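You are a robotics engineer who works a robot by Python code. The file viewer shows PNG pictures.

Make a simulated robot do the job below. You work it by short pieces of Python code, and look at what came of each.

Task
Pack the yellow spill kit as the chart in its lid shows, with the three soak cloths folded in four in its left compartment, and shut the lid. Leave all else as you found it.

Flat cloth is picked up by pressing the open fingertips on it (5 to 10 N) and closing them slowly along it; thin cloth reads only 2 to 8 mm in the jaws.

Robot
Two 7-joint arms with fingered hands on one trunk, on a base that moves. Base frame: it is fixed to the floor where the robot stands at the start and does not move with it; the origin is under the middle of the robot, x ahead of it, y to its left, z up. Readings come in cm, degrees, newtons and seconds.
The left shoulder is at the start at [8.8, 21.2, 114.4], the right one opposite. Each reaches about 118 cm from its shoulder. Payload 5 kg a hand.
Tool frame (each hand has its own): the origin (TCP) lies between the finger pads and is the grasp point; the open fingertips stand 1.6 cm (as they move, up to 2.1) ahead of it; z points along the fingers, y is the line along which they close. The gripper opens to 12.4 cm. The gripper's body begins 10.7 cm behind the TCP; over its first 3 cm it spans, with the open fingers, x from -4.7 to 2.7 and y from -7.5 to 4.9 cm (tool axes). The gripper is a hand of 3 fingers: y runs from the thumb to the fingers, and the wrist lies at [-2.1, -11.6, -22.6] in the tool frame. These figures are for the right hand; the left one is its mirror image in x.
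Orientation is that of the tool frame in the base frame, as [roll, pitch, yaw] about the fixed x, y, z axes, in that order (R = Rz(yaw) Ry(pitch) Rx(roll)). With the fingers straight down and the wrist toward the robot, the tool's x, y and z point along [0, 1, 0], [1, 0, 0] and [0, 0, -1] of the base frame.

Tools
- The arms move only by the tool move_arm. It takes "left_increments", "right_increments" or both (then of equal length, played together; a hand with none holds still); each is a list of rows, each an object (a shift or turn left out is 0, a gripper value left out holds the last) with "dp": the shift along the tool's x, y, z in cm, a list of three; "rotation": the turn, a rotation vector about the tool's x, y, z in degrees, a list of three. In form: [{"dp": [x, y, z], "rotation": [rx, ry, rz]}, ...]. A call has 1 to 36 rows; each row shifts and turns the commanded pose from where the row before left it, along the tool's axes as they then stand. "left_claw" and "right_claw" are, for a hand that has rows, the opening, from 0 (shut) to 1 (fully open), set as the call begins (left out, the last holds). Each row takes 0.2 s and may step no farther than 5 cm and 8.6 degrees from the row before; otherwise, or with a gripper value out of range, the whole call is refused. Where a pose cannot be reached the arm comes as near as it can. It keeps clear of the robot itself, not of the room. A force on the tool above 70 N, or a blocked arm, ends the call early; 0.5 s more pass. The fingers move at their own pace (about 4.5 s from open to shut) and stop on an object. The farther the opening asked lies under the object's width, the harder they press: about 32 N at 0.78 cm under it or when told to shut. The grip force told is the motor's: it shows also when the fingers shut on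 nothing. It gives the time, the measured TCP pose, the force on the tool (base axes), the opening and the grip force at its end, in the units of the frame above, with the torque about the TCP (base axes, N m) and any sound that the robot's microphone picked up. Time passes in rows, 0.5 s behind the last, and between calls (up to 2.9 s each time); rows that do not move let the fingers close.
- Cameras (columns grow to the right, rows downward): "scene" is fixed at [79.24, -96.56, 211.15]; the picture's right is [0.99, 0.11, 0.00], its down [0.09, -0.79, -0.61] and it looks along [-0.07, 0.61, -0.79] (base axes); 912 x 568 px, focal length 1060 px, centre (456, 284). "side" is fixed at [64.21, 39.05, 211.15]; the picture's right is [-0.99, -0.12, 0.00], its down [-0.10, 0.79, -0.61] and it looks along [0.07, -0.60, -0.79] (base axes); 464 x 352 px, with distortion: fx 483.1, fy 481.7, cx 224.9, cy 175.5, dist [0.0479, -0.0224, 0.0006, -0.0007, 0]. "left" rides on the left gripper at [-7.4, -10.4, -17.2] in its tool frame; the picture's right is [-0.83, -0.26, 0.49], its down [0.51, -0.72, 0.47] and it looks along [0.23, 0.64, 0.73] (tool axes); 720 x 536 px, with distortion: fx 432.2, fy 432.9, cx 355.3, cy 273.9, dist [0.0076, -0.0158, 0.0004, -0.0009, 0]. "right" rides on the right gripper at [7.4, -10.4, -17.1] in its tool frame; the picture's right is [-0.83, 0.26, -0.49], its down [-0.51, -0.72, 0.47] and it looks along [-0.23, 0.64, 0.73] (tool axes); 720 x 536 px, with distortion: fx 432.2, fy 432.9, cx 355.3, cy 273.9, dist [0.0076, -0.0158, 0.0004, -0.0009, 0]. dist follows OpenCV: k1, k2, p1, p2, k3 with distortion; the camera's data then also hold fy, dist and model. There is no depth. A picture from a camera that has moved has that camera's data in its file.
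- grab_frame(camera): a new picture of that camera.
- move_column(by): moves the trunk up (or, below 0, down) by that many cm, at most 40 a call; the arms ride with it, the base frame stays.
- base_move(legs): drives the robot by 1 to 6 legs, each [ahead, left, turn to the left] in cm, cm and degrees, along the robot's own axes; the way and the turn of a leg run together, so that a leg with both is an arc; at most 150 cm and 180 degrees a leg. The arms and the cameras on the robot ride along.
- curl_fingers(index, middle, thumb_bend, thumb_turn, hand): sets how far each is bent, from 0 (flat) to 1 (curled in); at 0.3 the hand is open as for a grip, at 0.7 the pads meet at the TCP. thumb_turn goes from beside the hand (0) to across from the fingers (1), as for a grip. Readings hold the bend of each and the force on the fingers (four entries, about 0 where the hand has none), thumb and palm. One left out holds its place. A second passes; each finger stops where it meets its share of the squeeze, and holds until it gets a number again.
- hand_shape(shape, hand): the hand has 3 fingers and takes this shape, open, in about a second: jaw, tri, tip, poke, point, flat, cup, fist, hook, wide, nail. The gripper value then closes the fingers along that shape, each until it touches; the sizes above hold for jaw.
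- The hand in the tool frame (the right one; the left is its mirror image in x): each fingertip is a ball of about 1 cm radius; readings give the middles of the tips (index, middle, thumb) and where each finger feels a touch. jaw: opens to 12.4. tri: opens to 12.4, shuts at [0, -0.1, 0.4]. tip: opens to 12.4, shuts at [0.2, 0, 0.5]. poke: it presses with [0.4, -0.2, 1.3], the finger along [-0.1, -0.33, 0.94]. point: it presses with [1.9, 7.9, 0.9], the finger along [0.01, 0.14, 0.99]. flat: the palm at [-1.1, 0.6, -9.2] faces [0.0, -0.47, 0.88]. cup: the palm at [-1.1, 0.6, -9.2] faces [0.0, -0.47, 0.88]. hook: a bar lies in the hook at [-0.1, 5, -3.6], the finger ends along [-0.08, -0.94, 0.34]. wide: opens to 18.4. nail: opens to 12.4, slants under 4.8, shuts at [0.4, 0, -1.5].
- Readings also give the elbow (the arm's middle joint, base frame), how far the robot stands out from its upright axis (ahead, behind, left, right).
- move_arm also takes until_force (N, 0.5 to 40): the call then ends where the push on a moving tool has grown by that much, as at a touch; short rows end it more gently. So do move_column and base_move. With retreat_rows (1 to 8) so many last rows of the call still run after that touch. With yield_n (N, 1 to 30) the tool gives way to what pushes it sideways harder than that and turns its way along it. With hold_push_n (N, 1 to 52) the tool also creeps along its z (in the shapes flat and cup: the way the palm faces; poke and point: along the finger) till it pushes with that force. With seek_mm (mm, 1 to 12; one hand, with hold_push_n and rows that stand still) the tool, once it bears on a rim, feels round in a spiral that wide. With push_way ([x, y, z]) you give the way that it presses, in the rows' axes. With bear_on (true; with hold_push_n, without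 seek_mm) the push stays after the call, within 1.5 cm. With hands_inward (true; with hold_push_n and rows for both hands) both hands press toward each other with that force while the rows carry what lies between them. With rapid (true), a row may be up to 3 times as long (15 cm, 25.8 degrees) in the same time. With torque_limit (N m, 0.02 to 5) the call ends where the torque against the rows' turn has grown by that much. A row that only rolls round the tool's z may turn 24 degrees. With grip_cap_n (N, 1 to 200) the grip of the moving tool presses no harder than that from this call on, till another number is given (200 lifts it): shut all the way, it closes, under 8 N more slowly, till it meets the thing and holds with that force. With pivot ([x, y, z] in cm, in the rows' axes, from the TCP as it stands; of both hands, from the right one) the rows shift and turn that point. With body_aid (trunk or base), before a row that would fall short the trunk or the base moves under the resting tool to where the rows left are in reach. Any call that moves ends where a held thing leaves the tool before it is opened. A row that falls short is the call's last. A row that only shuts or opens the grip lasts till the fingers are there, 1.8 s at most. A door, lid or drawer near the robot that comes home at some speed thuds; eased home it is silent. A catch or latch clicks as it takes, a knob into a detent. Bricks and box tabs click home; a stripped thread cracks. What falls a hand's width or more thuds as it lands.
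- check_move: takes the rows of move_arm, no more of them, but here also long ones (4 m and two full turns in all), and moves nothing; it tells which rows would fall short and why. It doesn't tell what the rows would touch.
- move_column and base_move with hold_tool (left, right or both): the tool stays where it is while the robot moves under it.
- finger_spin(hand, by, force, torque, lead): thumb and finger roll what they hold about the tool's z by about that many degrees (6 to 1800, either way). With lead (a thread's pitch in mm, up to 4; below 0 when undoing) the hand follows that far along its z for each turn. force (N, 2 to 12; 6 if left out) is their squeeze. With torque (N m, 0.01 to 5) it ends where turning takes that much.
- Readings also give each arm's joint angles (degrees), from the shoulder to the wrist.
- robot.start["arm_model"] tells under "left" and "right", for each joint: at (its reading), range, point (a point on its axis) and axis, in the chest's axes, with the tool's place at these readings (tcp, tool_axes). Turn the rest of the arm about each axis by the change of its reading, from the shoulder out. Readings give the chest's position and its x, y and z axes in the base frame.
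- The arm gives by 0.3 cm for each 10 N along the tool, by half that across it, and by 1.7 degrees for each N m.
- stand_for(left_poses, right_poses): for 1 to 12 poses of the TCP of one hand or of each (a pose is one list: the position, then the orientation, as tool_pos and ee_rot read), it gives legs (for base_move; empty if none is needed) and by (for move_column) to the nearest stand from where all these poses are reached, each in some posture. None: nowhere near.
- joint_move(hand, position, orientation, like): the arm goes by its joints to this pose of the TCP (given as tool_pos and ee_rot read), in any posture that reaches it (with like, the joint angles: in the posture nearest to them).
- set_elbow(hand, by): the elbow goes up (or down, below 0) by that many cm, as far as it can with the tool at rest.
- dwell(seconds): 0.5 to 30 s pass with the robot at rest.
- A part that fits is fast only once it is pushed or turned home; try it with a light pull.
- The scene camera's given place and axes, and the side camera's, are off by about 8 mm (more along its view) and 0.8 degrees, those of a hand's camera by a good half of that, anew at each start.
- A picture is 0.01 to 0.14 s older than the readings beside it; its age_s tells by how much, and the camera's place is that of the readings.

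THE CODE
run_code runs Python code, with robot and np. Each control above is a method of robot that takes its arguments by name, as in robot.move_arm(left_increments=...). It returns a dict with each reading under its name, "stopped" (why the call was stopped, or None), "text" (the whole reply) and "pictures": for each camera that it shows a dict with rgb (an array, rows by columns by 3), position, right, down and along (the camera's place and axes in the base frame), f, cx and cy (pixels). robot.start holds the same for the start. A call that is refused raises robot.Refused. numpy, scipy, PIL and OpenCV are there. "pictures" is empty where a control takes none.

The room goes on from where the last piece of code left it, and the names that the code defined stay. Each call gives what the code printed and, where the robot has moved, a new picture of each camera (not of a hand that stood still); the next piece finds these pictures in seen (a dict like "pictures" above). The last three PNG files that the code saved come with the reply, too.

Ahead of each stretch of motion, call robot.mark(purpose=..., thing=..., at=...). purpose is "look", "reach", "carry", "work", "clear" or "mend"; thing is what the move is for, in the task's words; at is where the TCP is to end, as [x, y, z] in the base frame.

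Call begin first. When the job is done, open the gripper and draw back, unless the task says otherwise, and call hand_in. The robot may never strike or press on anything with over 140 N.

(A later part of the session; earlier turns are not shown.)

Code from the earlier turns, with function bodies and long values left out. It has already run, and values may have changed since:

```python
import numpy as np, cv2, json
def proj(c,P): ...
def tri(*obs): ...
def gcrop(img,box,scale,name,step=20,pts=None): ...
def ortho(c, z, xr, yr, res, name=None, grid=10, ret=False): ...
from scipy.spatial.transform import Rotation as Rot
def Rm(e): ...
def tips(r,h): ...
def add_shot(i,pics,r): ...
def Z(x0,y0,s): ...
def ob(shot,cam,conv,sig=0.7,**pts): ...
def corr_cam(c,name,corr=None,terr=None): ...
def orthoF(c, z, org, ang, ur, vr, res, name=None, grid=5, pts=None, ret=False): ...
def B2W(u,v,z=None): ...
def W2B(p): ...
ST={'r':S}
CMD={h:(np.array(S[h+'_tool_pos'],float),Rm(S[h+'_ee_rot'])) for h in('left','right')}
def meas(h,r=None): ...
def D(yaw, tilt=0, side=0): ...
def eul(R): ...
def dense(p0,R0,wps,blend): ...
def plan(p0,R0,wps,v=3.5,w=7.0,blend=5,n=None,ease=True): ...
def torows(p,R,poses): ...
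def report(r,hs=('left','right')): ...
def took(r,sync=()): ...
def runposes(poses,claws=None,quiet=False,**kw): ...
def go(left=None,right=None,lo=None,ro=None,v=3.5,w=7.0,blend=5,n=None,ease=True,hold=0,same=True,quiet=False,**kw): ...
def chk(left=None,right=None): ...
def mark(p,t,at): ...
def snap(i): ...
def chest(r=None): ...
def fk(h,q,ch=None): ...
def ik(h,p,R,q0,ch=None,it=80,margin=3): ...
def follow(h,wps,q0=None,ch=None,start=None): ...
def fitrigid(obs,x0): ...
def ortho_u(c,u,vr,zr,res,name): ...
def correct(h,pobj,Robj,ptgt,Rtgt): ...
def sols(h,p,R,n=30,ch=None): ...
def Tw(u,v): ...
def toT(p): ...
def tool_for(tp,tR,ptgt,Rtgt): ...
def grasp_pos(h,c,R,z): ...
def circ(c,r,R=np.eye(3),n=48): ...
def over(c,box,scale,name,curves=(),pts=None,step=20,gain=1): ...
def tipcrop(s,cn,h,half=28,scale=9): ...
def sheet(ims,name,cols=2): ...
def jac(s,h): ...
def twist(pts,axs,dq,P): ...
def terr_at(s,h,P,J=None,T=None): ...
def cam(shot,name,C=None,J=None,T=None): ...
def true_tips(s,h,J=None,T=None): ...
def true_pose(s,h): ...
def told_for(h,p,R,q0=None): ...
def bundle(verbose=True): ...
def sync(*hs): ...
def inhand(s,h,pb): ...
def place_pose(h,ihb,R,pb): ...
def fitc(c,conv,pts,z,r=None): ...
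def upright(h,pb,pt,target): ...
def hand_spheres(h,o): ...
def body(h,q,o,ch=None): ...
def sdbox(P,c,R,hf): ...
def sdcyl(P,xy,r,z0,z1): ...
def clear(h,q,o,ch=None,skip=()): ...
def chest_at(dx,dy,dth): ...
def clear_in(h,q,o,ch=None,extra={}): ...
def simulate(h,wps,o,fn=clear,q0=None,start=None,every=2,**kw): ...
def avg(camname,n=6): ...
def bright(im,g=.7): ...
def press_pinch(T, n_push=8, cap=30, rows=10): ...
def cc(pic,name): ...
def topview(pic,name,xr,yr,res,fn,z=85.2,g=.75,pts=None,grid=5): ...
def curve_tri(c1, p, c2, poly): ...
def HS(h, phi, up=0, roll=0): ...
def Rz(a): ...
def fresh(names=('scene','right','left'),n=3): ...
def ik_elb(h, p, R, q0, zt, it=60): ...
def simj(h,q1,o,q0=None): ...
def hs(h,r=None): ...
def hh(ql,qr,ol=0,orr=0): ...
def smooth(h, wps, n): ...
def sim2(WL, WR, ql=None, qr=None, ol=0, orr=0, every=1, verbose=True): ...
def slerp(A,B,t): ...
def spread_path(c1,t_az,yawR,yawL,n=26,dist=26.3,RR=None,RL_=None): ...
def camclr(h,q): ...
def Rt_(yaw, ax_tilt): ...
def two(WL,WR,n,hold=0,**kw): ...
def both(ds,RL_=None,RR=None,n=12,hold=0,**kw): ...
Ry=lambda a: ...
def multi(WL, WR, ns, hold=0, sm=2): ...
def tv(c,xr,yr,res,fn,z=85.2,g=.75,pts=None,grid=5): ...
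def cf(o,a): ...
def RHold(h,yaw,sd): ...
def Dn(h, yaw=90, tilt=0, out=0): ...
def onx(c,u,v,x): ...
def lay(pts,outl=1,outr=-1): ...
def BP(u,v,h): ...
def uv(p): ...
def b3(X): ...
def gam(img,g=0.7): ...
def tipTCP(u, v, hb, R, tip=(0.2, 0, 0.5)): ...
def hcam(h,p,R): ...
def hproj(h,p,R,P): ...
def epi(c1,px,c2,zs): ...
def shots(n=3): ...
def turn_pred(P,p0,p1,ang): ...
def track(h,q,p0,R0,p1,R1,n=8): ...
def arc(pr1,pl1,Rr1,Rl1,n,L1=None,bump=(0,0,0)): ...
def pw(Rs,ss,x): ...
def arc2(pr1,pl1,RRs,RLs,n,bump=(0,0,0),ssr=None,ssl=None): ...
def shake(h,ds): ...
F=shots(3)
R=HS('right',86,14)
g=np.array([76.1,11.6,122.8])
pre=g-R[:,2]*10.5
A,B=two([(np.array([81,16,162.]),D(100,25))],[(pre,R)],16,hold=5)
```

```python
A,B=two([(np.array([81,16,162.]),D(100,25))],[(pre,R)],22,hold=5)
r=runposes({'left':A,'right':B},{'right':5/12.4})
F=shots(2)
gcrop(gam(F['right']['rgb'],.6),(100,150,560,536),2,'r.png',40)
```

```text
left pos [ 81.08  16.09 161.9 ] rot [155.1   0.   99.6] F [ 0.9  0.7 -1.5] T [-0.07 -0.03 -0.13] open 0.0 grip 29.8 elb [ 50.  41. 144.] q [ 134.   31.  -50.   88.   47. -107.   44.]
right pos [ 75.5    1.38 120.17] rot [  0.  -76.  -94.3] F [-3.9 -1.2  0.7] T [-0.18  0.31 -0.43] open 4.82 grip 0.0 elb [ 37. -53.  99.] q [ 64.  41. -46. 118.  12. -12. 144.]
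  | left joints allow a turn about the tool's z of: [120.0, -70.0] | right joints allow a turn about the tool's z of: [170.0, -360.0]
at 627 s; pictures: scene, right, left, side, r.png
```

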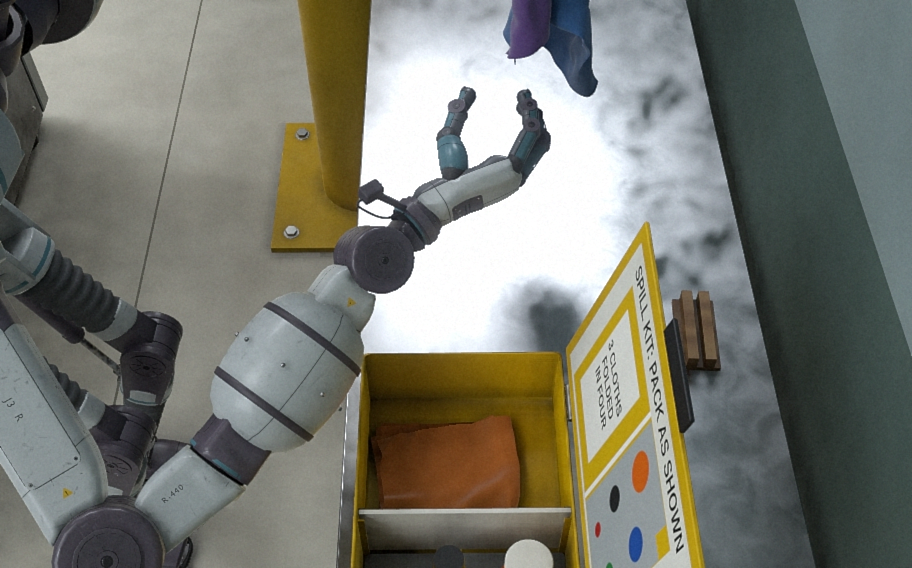

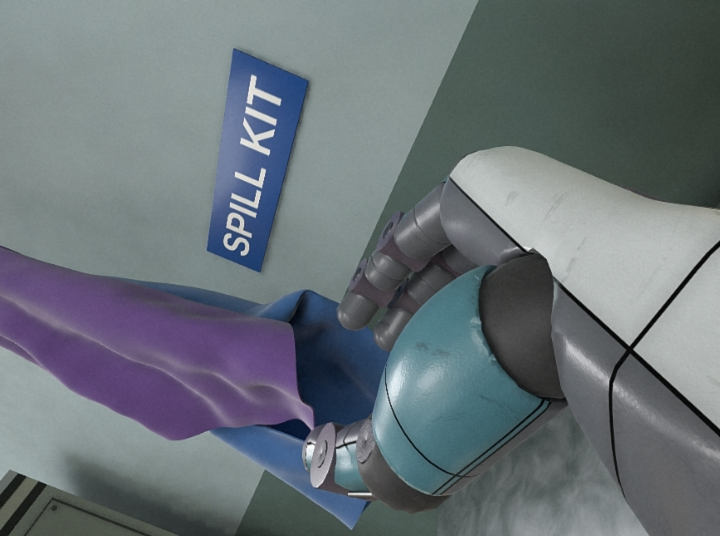

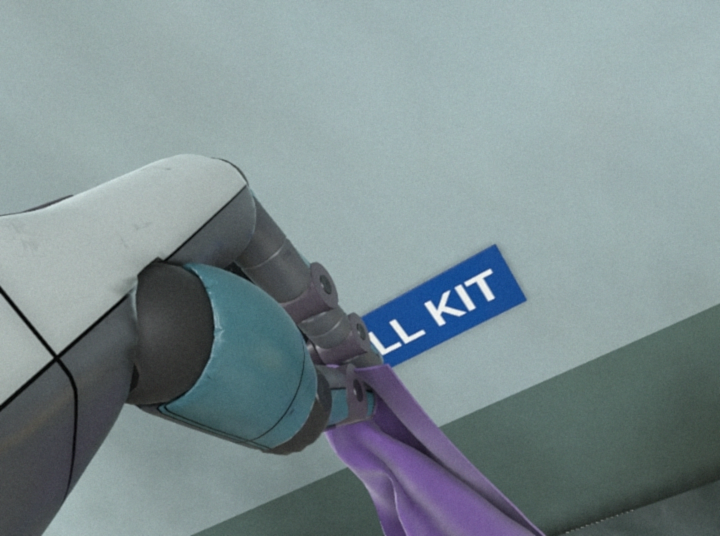

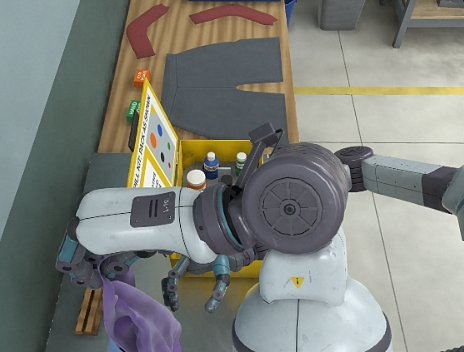

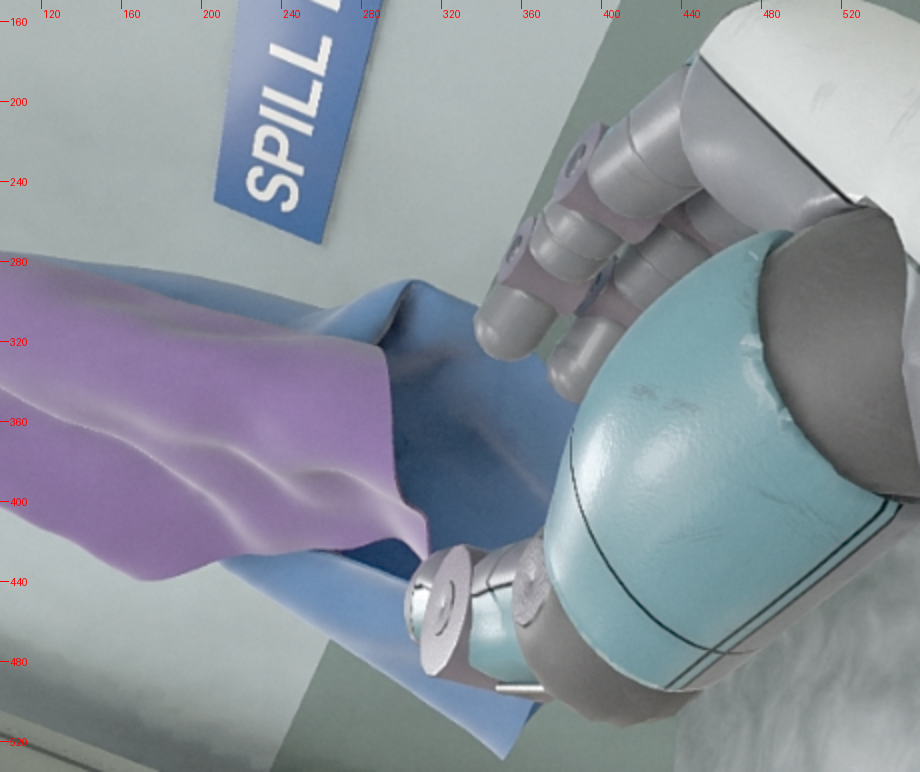

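```python
F=shots(3)
gcrop(gam(F['scene']['rgb'],.7),(480,0,610,110),7,'s.png',10)
gcrop(gam(F['right']['rgb'],.6),(140,280,380,480),4,'r.png',20)
```

```text
at 627 s; pictures: s.png, r.png
```

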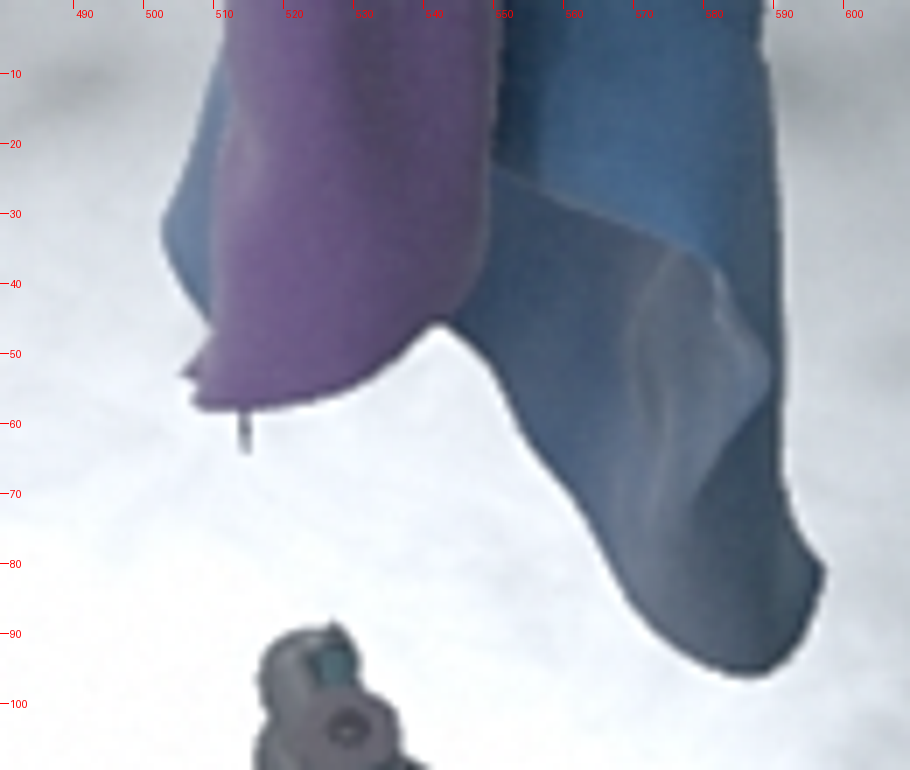

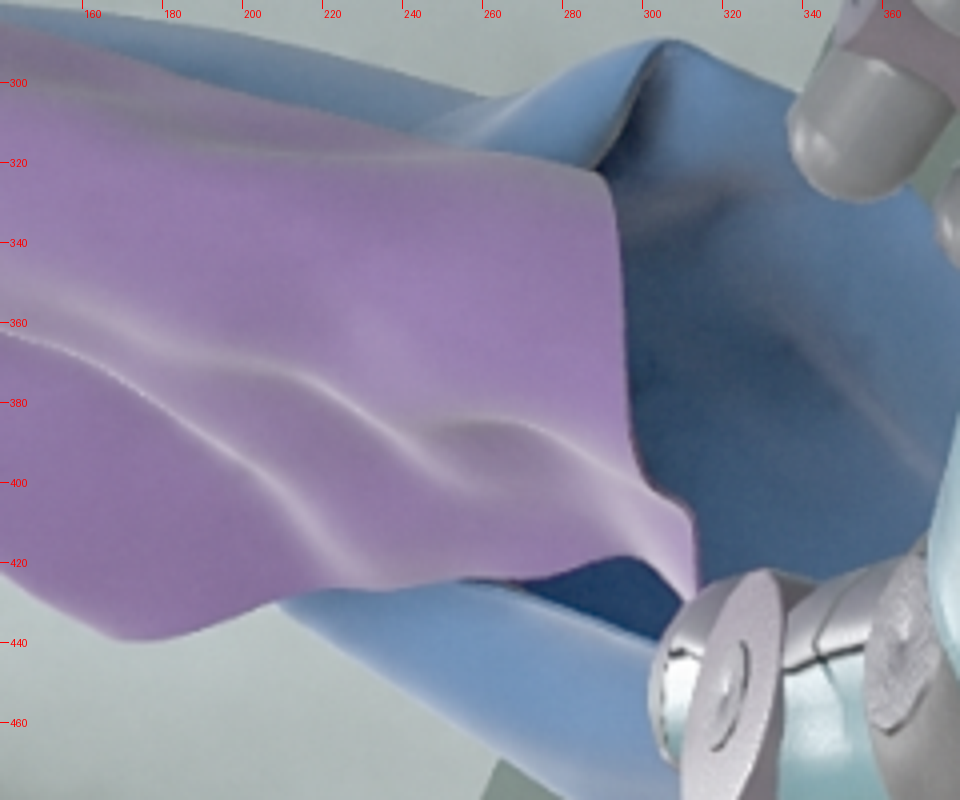

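```python
S,Rc=F['scene'],F['right']
print('tip',tri((S,505.5,53),(Rc,314,432)), tri((S,514.5,64),(Rc,314,432)))
edge=[(314,432),(312,408),(300,398),(297,385),(295,355),(292,326),(287,321)]
for p in[(507,57),(515,58),(525,56.5),(535,51),(541,46),(547,39)]: print(p,curve_tri(S,p,Rc,edge))
print(curve_tri(S,(514.5,64),Rc,[(314,432),(296,418),(270,424),(230,426)]))
# fingertips check
print(tips(ST['r'],'right'), proj(S,np.array(tips(ST['r'],'right'))))
print(tri((S,597,81),(Rc,351,529)),tri((S,586,96),(Rc,351,529)))
```

```text
tip (array([ 75.92,  10.65, 120.42]), [0.01, 0.01]) (array([ 76.48,   9.93, 120.03]), [0.9, 0.9])
(507, 57) (array([ 76.17,   9.35, 120.89]), 0.01)
(515, 58) (array([ 77.25,   6.88, 122.9 ]), 0.01)
(525, 56.5) (array([ 78.5 ,   6.47, 123.58]), 0.0)
(535, 51) (array([ 79.69,   7.18, 123.96]), 0.01)
(541, 46) (array([ 80.38,   8.19, 123.99]), 0.01)
(547, 39) (array([ 81.07,   9.71, 123.9 ]), 0.01)
(array([ 76.48,   9.93, 120.03]), 0.9)
[[ 79.03   1.46 121.04]
 [ 78.97   2.   118.74]
 [ 71.91   2.03 120.23]] [[525.96  99.55]
 [524.71 110.21]
 [468.93  97.45]]
(array([ 81.89,  21.1 , 111.62]), [7.56, 7.56]) (array([ 80.48,  16.53, 112.74]), [7.39, 7.39])
at 627 s; pictures: none, as the robot has not moved
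```

```python
R=HS('right',88,19);g=np.array([76.5,11.0,123.6])
W=[(np.array([76.1,7.8,120.8]),HS('right',87,17)),(g,R)]
simulate('right',W,4)
mark('reach','purple soak cloth',g)
r=go(right=W,ro=4.0,v=1.6,blend=2,hold=2)
F=shots(2)
gcrop(gam(F['right']['rgb'],.6),(140,200,500,520),2.5,'r.png',20)
gcrop(gam(F['scene']['rgb'],.7),(440,0,610,130),5,'s.png',10)
```

```text
{'box': (4.5, [76.0, 9.0, 122.0]), 'ik': (np.float64(-0.0), [76.0, 4.0, 120.0])} q [ 67.  28. -47. 114.   9. -16. 143.] elb [ 42. -43.  96.]
right pos [ 76.61  11.02 123.5 ] rot [ -0.6 -71.3 -91.3] F [-3.9 -1.3  0.6] T [-0.19  0.34 -0.43] open 4.03 grip 0.0 elb [ 42. -43.  96.] q [ 67.  28. -48. 114.  10. -16. 143.]
  | right joints allow a turn about the tool's z of: [170.0, -360.0]
at 631 s; pictures: scene, right, side, r.png, s.png
```

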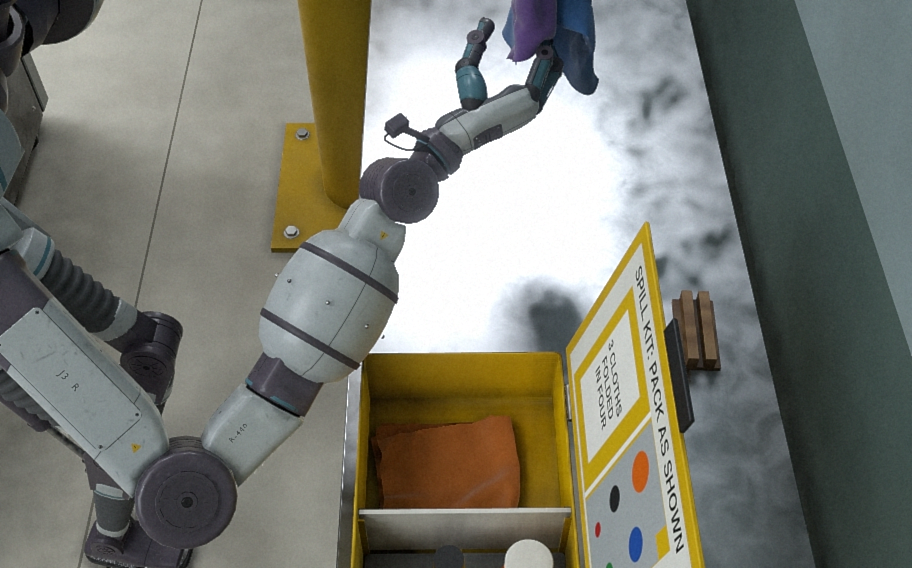

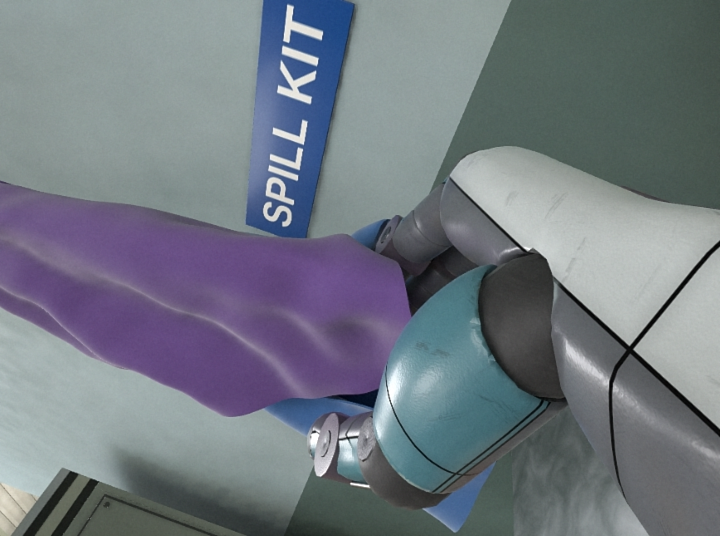

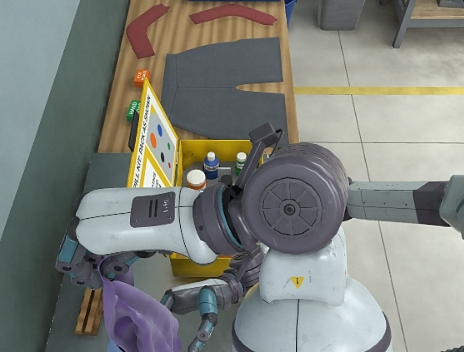

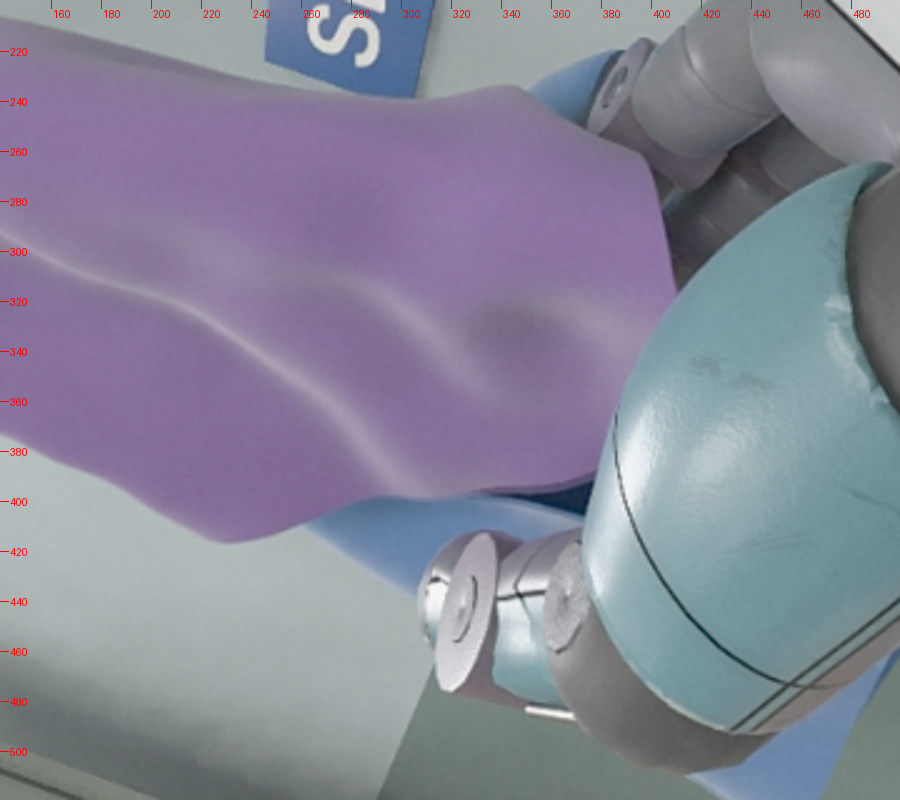

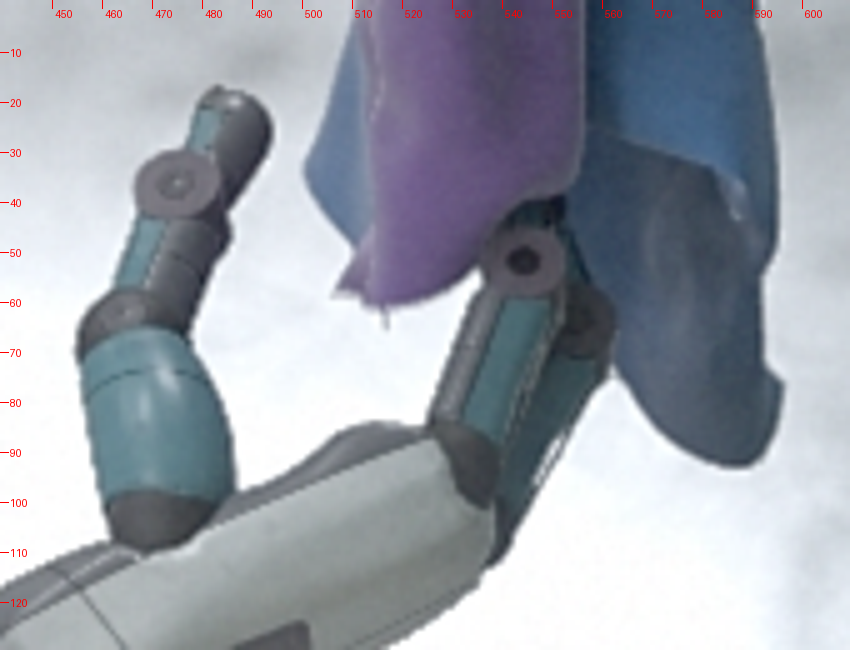

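```python
r=go(right=[],n=8,ro=0,grip_cap_n=30)
F=shots(2)
gcrop(gam(F['scene']['rgb'],.7),(440,0,610,130),5,'s.png',10)
```

```text
right pos [ 76.61  11.02 123.49] rot [ -0.6 -71.3 -91.3] F [-3.9 -1.4  0.5] T [-0.19  0.32 -0.42] open 0.0 grip 30.2 elb [ 42. -43.  96.] q [ 67.  28. -48. 114.  10. -16. 143.]
  | right joints allow a turn about the tool's z of: [170.0, -360.0]
at 636 s; pictures: scene, right, side, s.png
```

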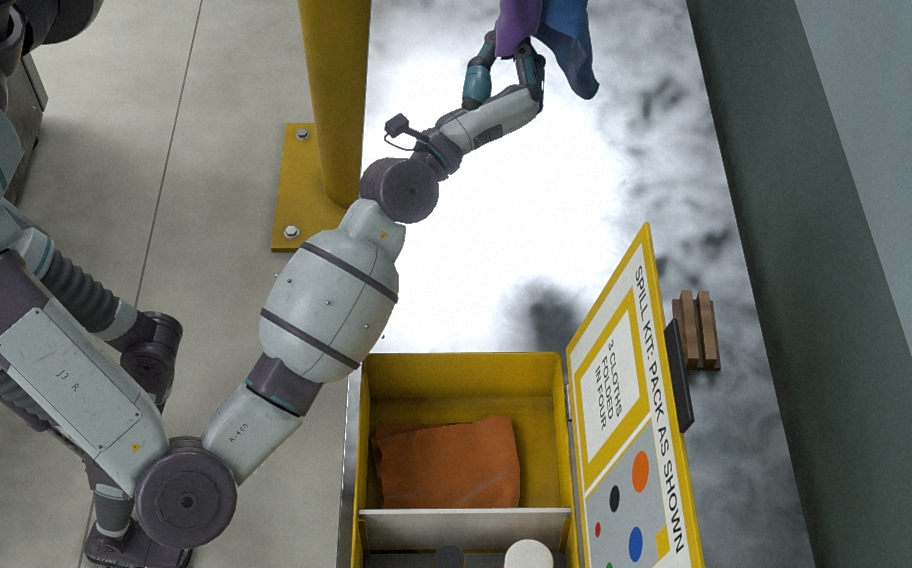

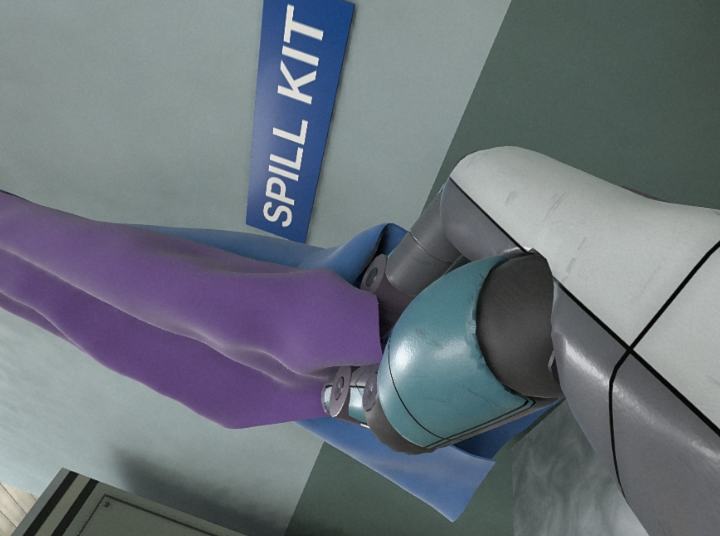

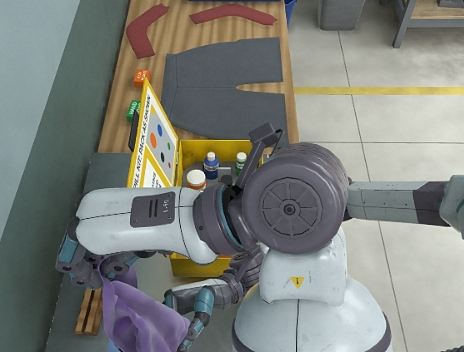

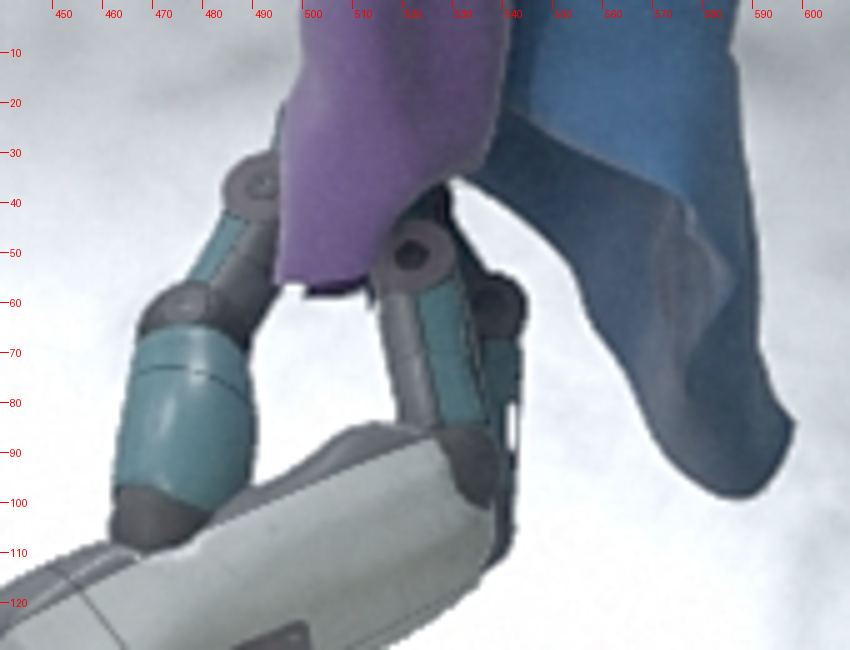

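```python
def Rfrom(down_t,t_t,az):
    d=np.array(down_t,float);d/=np.linalg.norm(d);t=np.array(t_t,float);t-=d*(t@d);t/=np.linalg.norm(t)
    T=np.stack([d,t,np.cross(d,t)],1);dw=np.array([0,0,-1.]);tw=np.array([np.cos(np.radians(az)),np.sin(np.radians(az)),0])
    return np.stack([dw,tw,np.cross(dw,tw)],1)@T.T
def Rhang(h,inpl,beta,az):
    s=1 if h=='right' else -1
    e=np.array([s*np.sin(np.radians(inpl)),0,np.cos(np.radians(inpl))]);t=np.array([-s*np.cos(np.radians(inpl)),0,np.sin(np.radians(inpl))])
    return Rfrom(e*np.cos(np.radians(beta))-np.array([0,1,0])*np.sin(np.radians(beta)),t,az)
for beta in(35,50,65):
  for az in(85,105):
    Rh=Rhang('right',55,beta,az)
    q=simulate('right',[(np.array([77,5,138.]),slerp(CMD['right'][1],Rh,.5)),(np.array([78,1,152.]),Rh)],0);print(beta,az,camclr('right',q),Rh[:,2].round(2),Rh[:,0].round(2))
```

```text
{'lid': (3.9, [77.0, 5.0, 139.0]), 'box': (4.3, [77.0, 10.0, 125.0]), 'ik': (np.float64(-0.0), [77.0, 11.0, 124.0])} q [120.   9. -41.  40. -27. 110.  84.] elb [ 58. -29. 134.]
35 85 -3.7 [-0.26  0.84 -0.47] [-0.52 -0.53 -0.67]
{'lid': (2.0, [77.0, 5.0, 139.0]), 'box': (2.9, [77.0, 9.0, 129.0]), 'ik': (np.float64(-6.5), [78.0, 1.0, 152.0])} q [123.  12. -60.  43.  -4. 112.  78.] elb [ 58. -30. 135.]
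35 105 -3.1 [-0.53  0.71 -0.47] [-0.31 -0.68 -0.67]
{'lid': (4.4, [77.0, 4.0, 140.0]), 'box': (4.4, [77.0, 10.0, 125.0]), 'ik': (np.float64(-0.0), [77.0, 11.0, 124.0])} q [115.  10. -39.  44. -21. 103.  95.] elb [ 59. -29. 130.]
50 85 -4.8 [-0.37  0.85 -0.37] [-0.68 -0.52 -0.53]
{'lid': (2.2, [77.0, 4.0, 140.0]), 'box': (3.3, [77.0, 8.0, 130.0]), 'ik': (np.float64(-4.5), [78.0, 1.0, 152.0])} q [121.   9. -59.  38.   4. 112.  92.] elb [ 58. -28. 134.]
50 105 -5.3 [-0.64  0.68 -0.37] [-0.46 -0.72 -0.53]
{'lid': (5.0, [77.0, 4.0, 142.0]), 'box': (4.5, [77.0, 11.0, 124.0]), 'ik': (np.float64(-0.0), [77.0, 11.0, 124.0])} q [110.  12. -38.  50. -15.  92. 105.] elb [ 58. -31. 126.]
65 85 -3.6 [-0.45  0.86 -0.24] [-0.79 -0.51 -0.35]
{'lid': (2.6, [77.0, 4.0, 141.0]), 'box': (3.8, [77.0, 9.0, 128.0]), 'ik': (np.float64(-1.6), [78.0, 1.0, 152.0])} q [117.   4. -47.  32.  -0. 112. 107.] elb [ 59. -24. 131.]
65 105 -6.1 [-0.71  0.66 -0.24] [-0.57 -0.75 -0.35]
at 636 s; pictures: none, as the robot has not moved
```

```python
q0=np.array([94,72,-74,136,-10,-19,93.]);st=(np.array([67.8,-10.6,119.4]),D(135,55))
for pos in([78,1,150.],[74,5,148.]):
 for inpl,beta,az in((55,50,70),(55,50,90),(55,70,90),(75,70,90),(75,80,100),(90,70,90),(90,90,90),(90,60,110)):
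    Rh=Rhang('right',inpl,beta,az);q=q0.copy()
    for p_,R_ in plan(*st,[(np.array(pos),Rh)],3,6,4): q,e,pts=ik('right',p_,R_,q,it=25)
    print(pos,inpl,beta,az,q.round(0),round(e,1),pts[3].round(0),camclr('right',q))
```

```text
[78, 1, 150.0] 55 50 70 [117.  26. -61.  63.  -7.  80.  85.] 0.0 [ 55. -41. 131.] -0.3
[78, 1, 150.0] 55 50 90 [120.  11. -57.  39.  -4. 108.  88.] 0.0 [ 58. -30. 133.] -4.5
[78, 1, 150.0] 55 70 90 [113.  15. -55.  49.   3.  94. 101.] 0.0 [ 58. -33. 128.] -3.9
[78, 1, 150.0] 75 70 90 [103.  23. -46.  69.  -4.  70.  93.] 0.0 [ 56. -39. 120.] 0.9
[78, 1, 150.0] 75 80 100 [104.  21. -49.  65.   2.  74. 101.] 0.0 [ 56. -38. 121.] -0.1
[78, 1, 150.0] 90 70 90 [ 95.  25. -38.  82. -11.  53.  89.] 0.0 [ 54. -42. 115.] 3.2
[78, 1, 150.0] 90 90 90 [ 94.  31. -43.  90.  -4.  36. 100.] 0.0 [ 52. -46. 115.] 4.8
[78, 1, 150.0] 90 60 110 [102.  15. -39.  60.  -7.  83.  88.] 0.0 [ 57. -33. 120.] -1.2
[74, 5, 148.0] 55 50 70 [114.  27. -60.  74.  -8.  72.  84.] 0.0 [ 55. -42. 128.] 1.1
[74, 5, 148.0] 55 50 90 [115.  15. -57.  54.  -5.  97.  87.] 0.0 [ 58. -32. 130.] -3.3
[74, 5, 148.0] 55 70 90 [109.  17. -55.  61.   2.  85.  98.] 0.0 [ 58. -34. 124.] -2.3
[74, 5, 148.0] 75 70 90 [ 99.  23. -45.  79.  -6.  63.  92.] 0.0 [ 55. -39. 117.] 1.9
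[74, 5, 148.0] 75 80 100 [100.  21. -48.  75.   1.  67.  99.] 0.0 [ 56. -38. 118.] 1.3
[74, 5, 148.0] 90 70 90 [ 91.  24. -38.  90. -14.  46.  89.] 0.0 [ 53. -41. 112.] 3.9
[74, 5, 148.0] 90 90 90 [ 90.  29. -42.  98.  -7.  30.  99.] 0.0 [ 51. -44. 112.] 5.5
[74, 5, 148.0] 90 60 110 [ 97.  15. -38.  70.  -9.  76.  86.] 0.0 [ 57. -33. 116.] 0.1
at 636 s; pictures: none, as the robot has not moved
```

```python
for pos in([70,10,148.],[68,14,148.],[72,14,146.]):
 for yaw,tl in((180,80),(195,80),(205,80),(195,65)):
    Rh=D(yaw,tl);q=np.array(ST['r']['right_joint angles'],float)
    for p_,R_ in plan(*CMD['right'],[(np.array(pos),Rh)],3,6,4): q,e,pts=ik('right',p_,R_,q,it=25)
    print(pos,yaw,tl,q.round(0),round(e,1),pts[3].round(0),camclr('right',q))
for pos in([72,22,116.],[72,34,122.]):
 for phi in(-70,-90,-110):
    Rh=HS('left',phi,-15);q=np.array(ST['r']['left_joint angles'],float)
    for p_,R_ in plan(*CMD['left'],[(np.array([80,38,145.]),D(70,45)),(np.array(pos),Rh)],3,6,4): q,e,pts=ik('left',p_,R_,q,it=25)
    print(pos,phi,q.round(0),round(e,1),pts[3].round(0),camclr('left',q),{k:v for k,v in clear('left',q,4).items() if v<8})
```

```text
[70, 10, 148.0] 180 80 [ 97.  31. -48. 103. -20.  24. 114.] 0.0 [ 52. -45. 116.] 6.1
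[70, 10, 148.0] 195 80 [ 96.  24. -45.  91. -17.  44. 115.] 0.0 [ 54. -40. 115.] 4.0
[70, 10, 148.0] 205 80 [ 98.  19. -44.  84. -14.  56. 116.] 0.0 [ 56. -37. 116.] 2.7
[70, 10, 148.0] 195 65 [110.  29. -58.  88. -17.  48. 119.] 0.0 [ 54. -44. 125.] 3.6
[68, 14, 148.0] 180 80 [ 98.  28. -51. 105. -21.  19. 114.] 0.0 [ 53. -44. 117.] 6.5
[68, 14, 148.0] 195 80 [ 97.  22. -47.  94. -18.  39. 115.] 0.0 [ 55. -39. 115.] 4.5
[68, 14, 148.0] 205 80 [ 98.  17. -46.  86. -15.  52. 116.] 0.0 [ 56. -35. 116.] 3.2
[68, 14, 148.0] 195 65 [111.  27. -59.  91. -17.  44. 120.] 0.0 [ 55. -42. 126.] 4.1
[72, 14, 146.0] 180 80 [ 96.  26. -49.  99. -22.  25. 112.] 0.0 [ 54. -42. 115.] 6.0
[72, 14, 146.0] 195 80 [ 96.  19. -46.  87. -18.  45. 113.] 0.0 [ 55. -37. 115.] 3.9
[72, 14, 146.0] 205 80 [ 98.  15. -46.  79. -15.  57. 114.] 0.0 [ 57. -33. 116.] 2.5
[72, 14, 146.0] 195 65 [109.  25. -59.  84. -18.  48. 117.] 0.0 [ 56. -40. 125.] 3.6
[72, 22, 116.0] -70 [ 42.  77. -21. 127.  50. -20. 109.] 0.0 [ 18.  65. 116.] 9.7 {}
[72, 22, 116.0] -90 [ 51.  72. -26. 115. 122. -29.  35.] 0.0 [ 21.  64. 114.] 8.8 {}
[72, 22, 116.0] -110 [ 60.  62. -27. 101. 133. -56.  19.] 0.0 [ 28.  60. 109.] 7.6 {}
[72, 34, 122.0] -70 [ 64.  95. -43. 119. 132.  -9.  39.] 0.0 [ 12.  67. 130.] 8.7 {}
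[72, 34, 122.0] -90 [ 48.  82. -19. 105. 145. -39.  18.] 0.0 [ 18.  66. 121.] 8.0 {}
[72, 34, 122.0] -110 [ 64.  67. -24.  90. 141. -68.  15.] 0.0 [ 26.  63. 114.] 6.8 {}
at 636 s; pictures: none, as the robot has not moved
```

```python
A,B=arc2(np.array([71,9,148.]),np.array([76,29,123.]),[D(195,75)],[D(70,45),HS('left',-75,-22)],44,bump=(0,0,0))
d=[round(float(np.linalg.norm(a[0]-b[0])),1) for a,b in zip(A,B)];print(d[::4])
ql,qr=sim2(A,B,every=5)
def maxstep(h,P):
    P=[CMD[h]]+P;return round(max(np.linalg.norm(a[0]-b[0]) for a,b in zip(P[:-1],P[1:])),2),round(max(np.degrees(Rot.from_matrix(a[1].T@b[1]).magnitude()) for a,b in zip(P[:-1],P[1:])),2)
print(maxstep('left',A),maxstep('right',B))
```

```text
[38.8, 38.0, 36.4, 33.9, 32.4, 32.4, 32.4, 32.4, 32.4, 32.4, 32.4]
0 L [ 81.  16. 162.] [ 134.   31.  -50.   89.   47. -106.   44.] [ 50.  42. 143.] R [ 76.  11. 124.] [ 67.  28. -47. 114.   9. -15. 142.] [ 42. -43.  96.] hh 35.0
5 L [ 81.  18. 161.] [ 131.   36.  -48.   93.   49. -101.   42.] [ 49.  45. 140.] R [ 76.   9. 124.] [ 67.  30. -47. 113.   7.  -8. 140.] [ 42. -45.  97.] hh 33.7
10 L [ 82.  22. 157.] [124.  42. -44.  99.  52. -92.  38.] [ 47.  50. 136.] R [ 74.   7. 126.] [ 68.  33. -47. 113.   4.  -0. 138.] [ 41. -47.  99.] hh 31.2
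15 L [ 82.  26. 152.] [113.  52. -38. 106.  56. -78.  33.] [ 43.  55. 129.] R [ 73.   4. 130.] [ 71.  37. -46. 112.   2.   8. 135.] [ 42. -50. 101.] hh 28.6
20 L [ 82.  30. 145.] [ 98.  63. -32. 110.  65. -58.  24.] [ 35.  61. 123.] R [ 71.   2. 134.] [ 75.  39. -45. 110.  -1.  18. 132.] [ 43. -51. 104.] hh 28.6
25 L [ 80.  32. 137.] [ 84.  70. -28. 111.  73. -48.  34.] [ 28.  63. 120.] R [ 70.   2. 139.] [ 83.  38. -45. 107.  -5.  26. 130.] [ 46. -51. 108.] hh 28.2
30 L [ 79.  32. 130.] [ 73.  75. -27. 113.  80. -41.  47.] [ 24.  65. 120.] R [ 70.   4. 144.] [ 90.  34. -47. 101. -10.  33. 127.] [ 49. -48. 112.] hh 28.4
35 L [ 77.  31. 126.] [ 66.  77. -27. 114.  87. -35.  57.] [ 22.  65. 120.] R [ 71.   7. 147.] [ 96.  30. -47.  95. -13.  39. 123.] [ 52. -45. 116.] hh 28.9
40 L [ 76.  29. 124.] [ 62.  79. -27. 115.  92. -32.  63.] [ 20.  66. 120.] R [ 71.   8. 148.] [ 99.  27. -48.  91. -16.  44. 119.] [ 54. -43. 118.] hh 29.0
43 L [ 76.  29. 123.] [ 61.  79. -27. 115.  96. -31.  66.] [ 20.  66. 120.] R [ 71.   9. 148.] [100.  26. -48.  89. -17.  47. 117.] [ 54. -42. 118.] hh 29.0
{'Rbox': (4.4, 1), 'ikL': (-0.0, 0), 'ikR': (-0.0, 0)}
(np.float64(1.73), np.float64(4.51)) (np.float64(1.11), np.float64(2.88))
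at 636 s; pictures: none, as the robot has not moved
```

```python
A,B=arc2(np.array([71,9,148.]),np.array([76,29,123.]),[D(195,75)],[D(70,45),HS('left',-75,-22)],32,bump=(0,0,0))
print(maxstep('left',A),maxstep('right',B))
mark('mend','purple soak cloth',[71,9,148])
r=runposes({'left':A+[A[-1]]*3,'right':B+[B[-1]]*3})
```

```text
(np.float64(2.38), np.float64(6.19)) (np.float64(1.53), np.float64(3.96))
left pos [ 75.97  29.   122.93] rot [-179.7   67.9  104.8] F [-0.1  1.5 -0.3] T [-0.07 -0.05 -0.2 ] open 0.0 grip 30.2 elb [ 20.  66. 120.] q [ 62.  79. -28. 115.  98. -30.  64.]
right pos [ 71.13   9.   147.85] rot [ 105.1   -0.2 -165. ] F [-2.2 -0.8 -0.1] T [-0.09  0.08 -0.4 ] open 0.0 grip 29.9 elb [ 54. -42. 119.] q [101.  26. -49.  89. -17.  47. 117.]
  | left joints allow a turn about the tool's z of: [210.0, -130.0] | right joints allow a turn about the tool's z of: [90.0, -320.0]
at 643 s; pictures: scene, right, left, side
```

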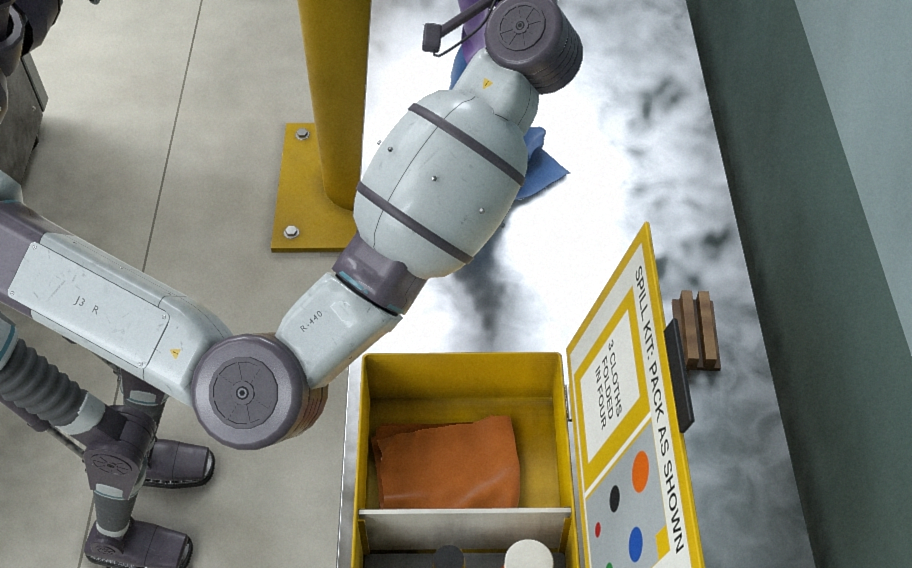

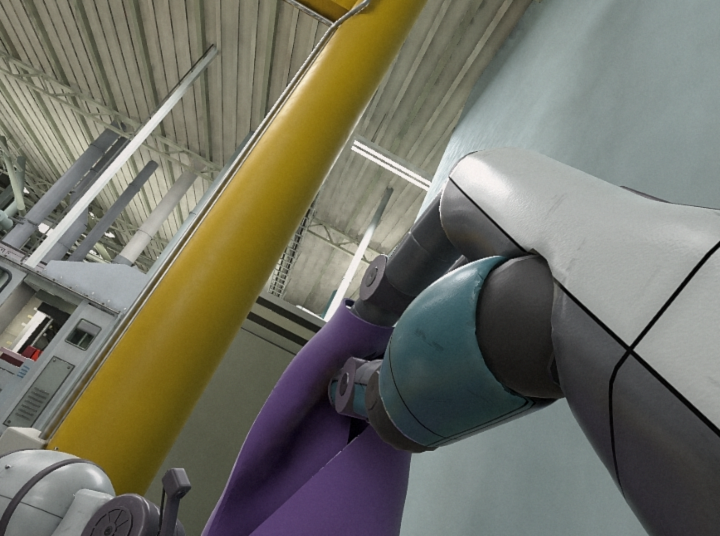

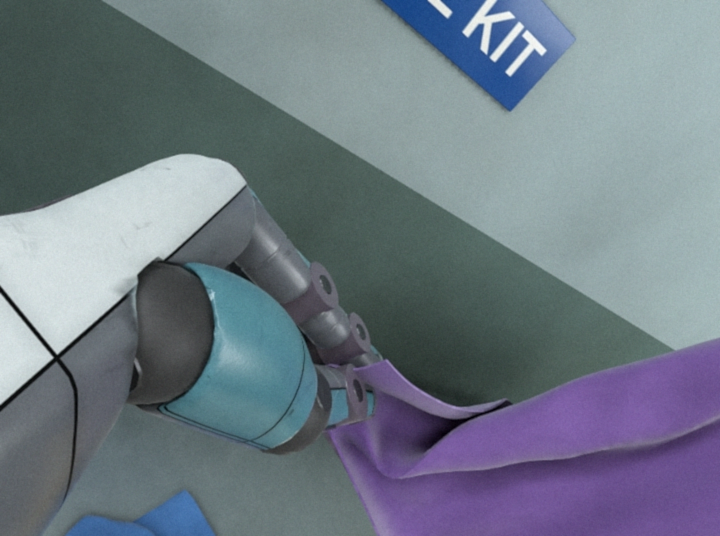

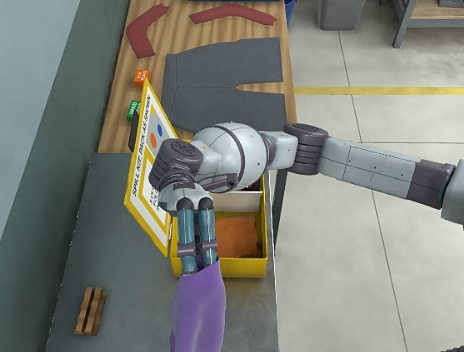

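```python
pts=[[70,11,135],[70,11,112],[72,20,116],[70,5,105],[72,12,90]]
for p,phi,up in(([69,33,118],-85,-15),([66,33,117],-85,-15),([68,34,118],-95,-15),([65,32,116],-90,-20)):
    print(p,phi,up,hproj('left',np.array(p,float),HS('left',phi,up),pts).tolist())
```

```text
[69, 33, 118] -85 -15 [[770.0, 300.0], [483.0, 458.0], [449.0, 391.0], [459.0, 497.0], [309.0, 528.0]]
[66, 33, 117] -85 -15 [[748.0, 259.0], [478.0, 420.0], [445.0, 350.0], [456.0, 463.0], [311.0, 495.0]]
[68, 34, 118] -95 -15 [[711.0, 251.0], [463.0, 407.0], [435.0, 353.0], [440.0, 440.0], [303.0, 483.0]]
[65, 32, 116] -90 -20 [[750.0, 184.0], [483.0, 374.0], [444.0, 307.0], [465.0, 416.0], [327.0, 459.0]]
at 643 s; pictures: none, as the robot has not moved
```

```python
mark('clear','purple soak cloth',[68,34,116])
P=[CMD['left']]*4+plan(*CMD['left'],[(np.array([75,35,121.]),HS('left',-85,-20)),(np.array([68,34,116.]),HS('left',-102,-15))],2,5,4)
print(hproj('left',*P[-1],pts).tolist())
r=runposes({'left':P+[P[-1]]*6},{'left':4.8/12.4})
```

```text
[[708.0, 205.0], [464.0, 369.0], [441.0, 320.0], [438.0, 402.0], [304.0, 453.0]]
left pos [ 67.99  34.1  115.96] rot [-179.6   75.4   78.1] F [ 0.   1.1 -0.1] T [-0.03  0.01 -0.08] open 4.79 grip 0.1 elb [ 18.  65. 114.] q [ 38.  73.  -8. 101. 144. -55.  11.]
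  | left joints allow a turn about the tool's z of: [120.0, -140.0]
at 648 s; pictures: scene, left, side
```

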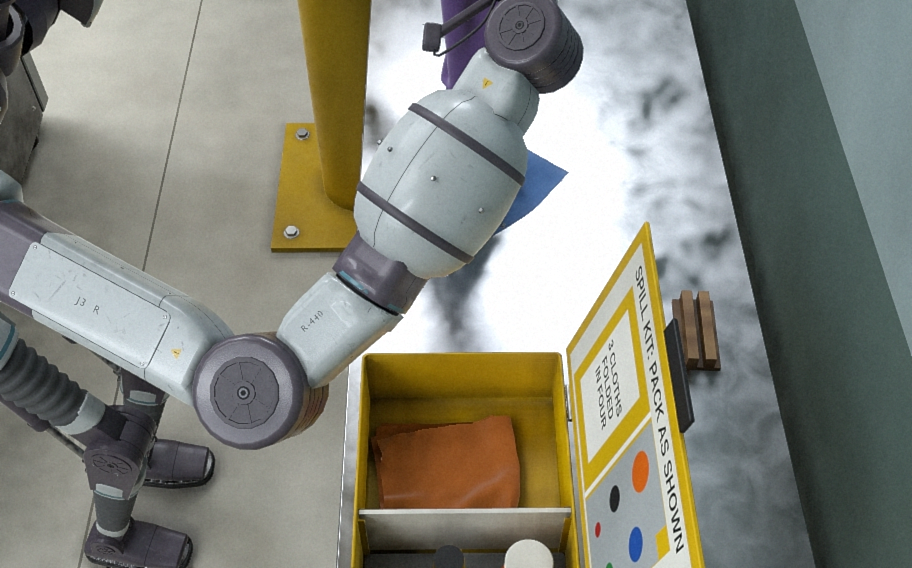

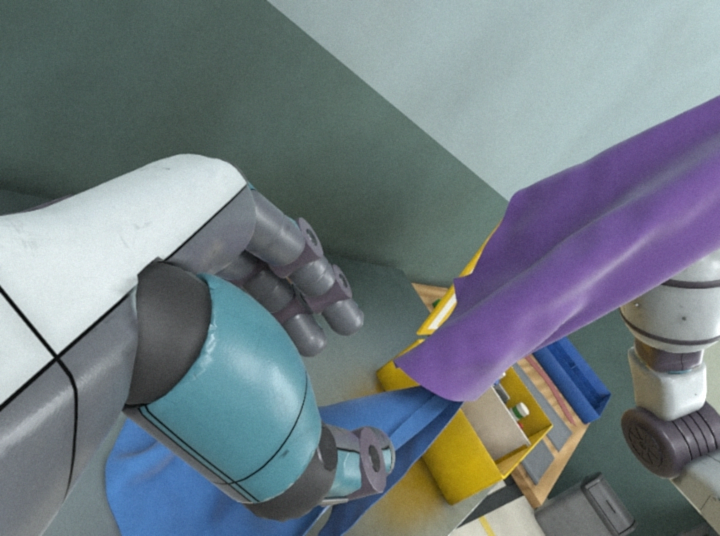

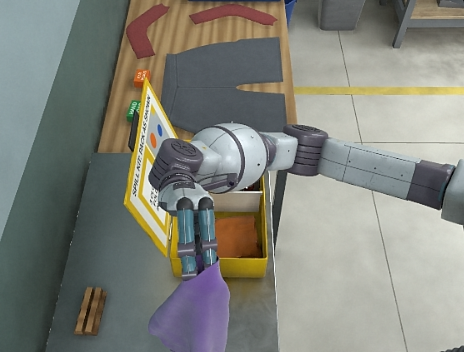

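```python
F=shots(3);F1=F
gcrop(gam(F['left']['rgb'],.6),(340,80,720,480),2.5,'l.png',20)
gcrop(gam(F['side']['rgb'],.6),(120,230,260,352),6,'d.png',10)
gcrop(gam(F['right']['rgb'],.6),(150,250,500,536),2.5,'r.png',20)
```

```text
at 649 s; pictures: l.png, d.png, r.png
```

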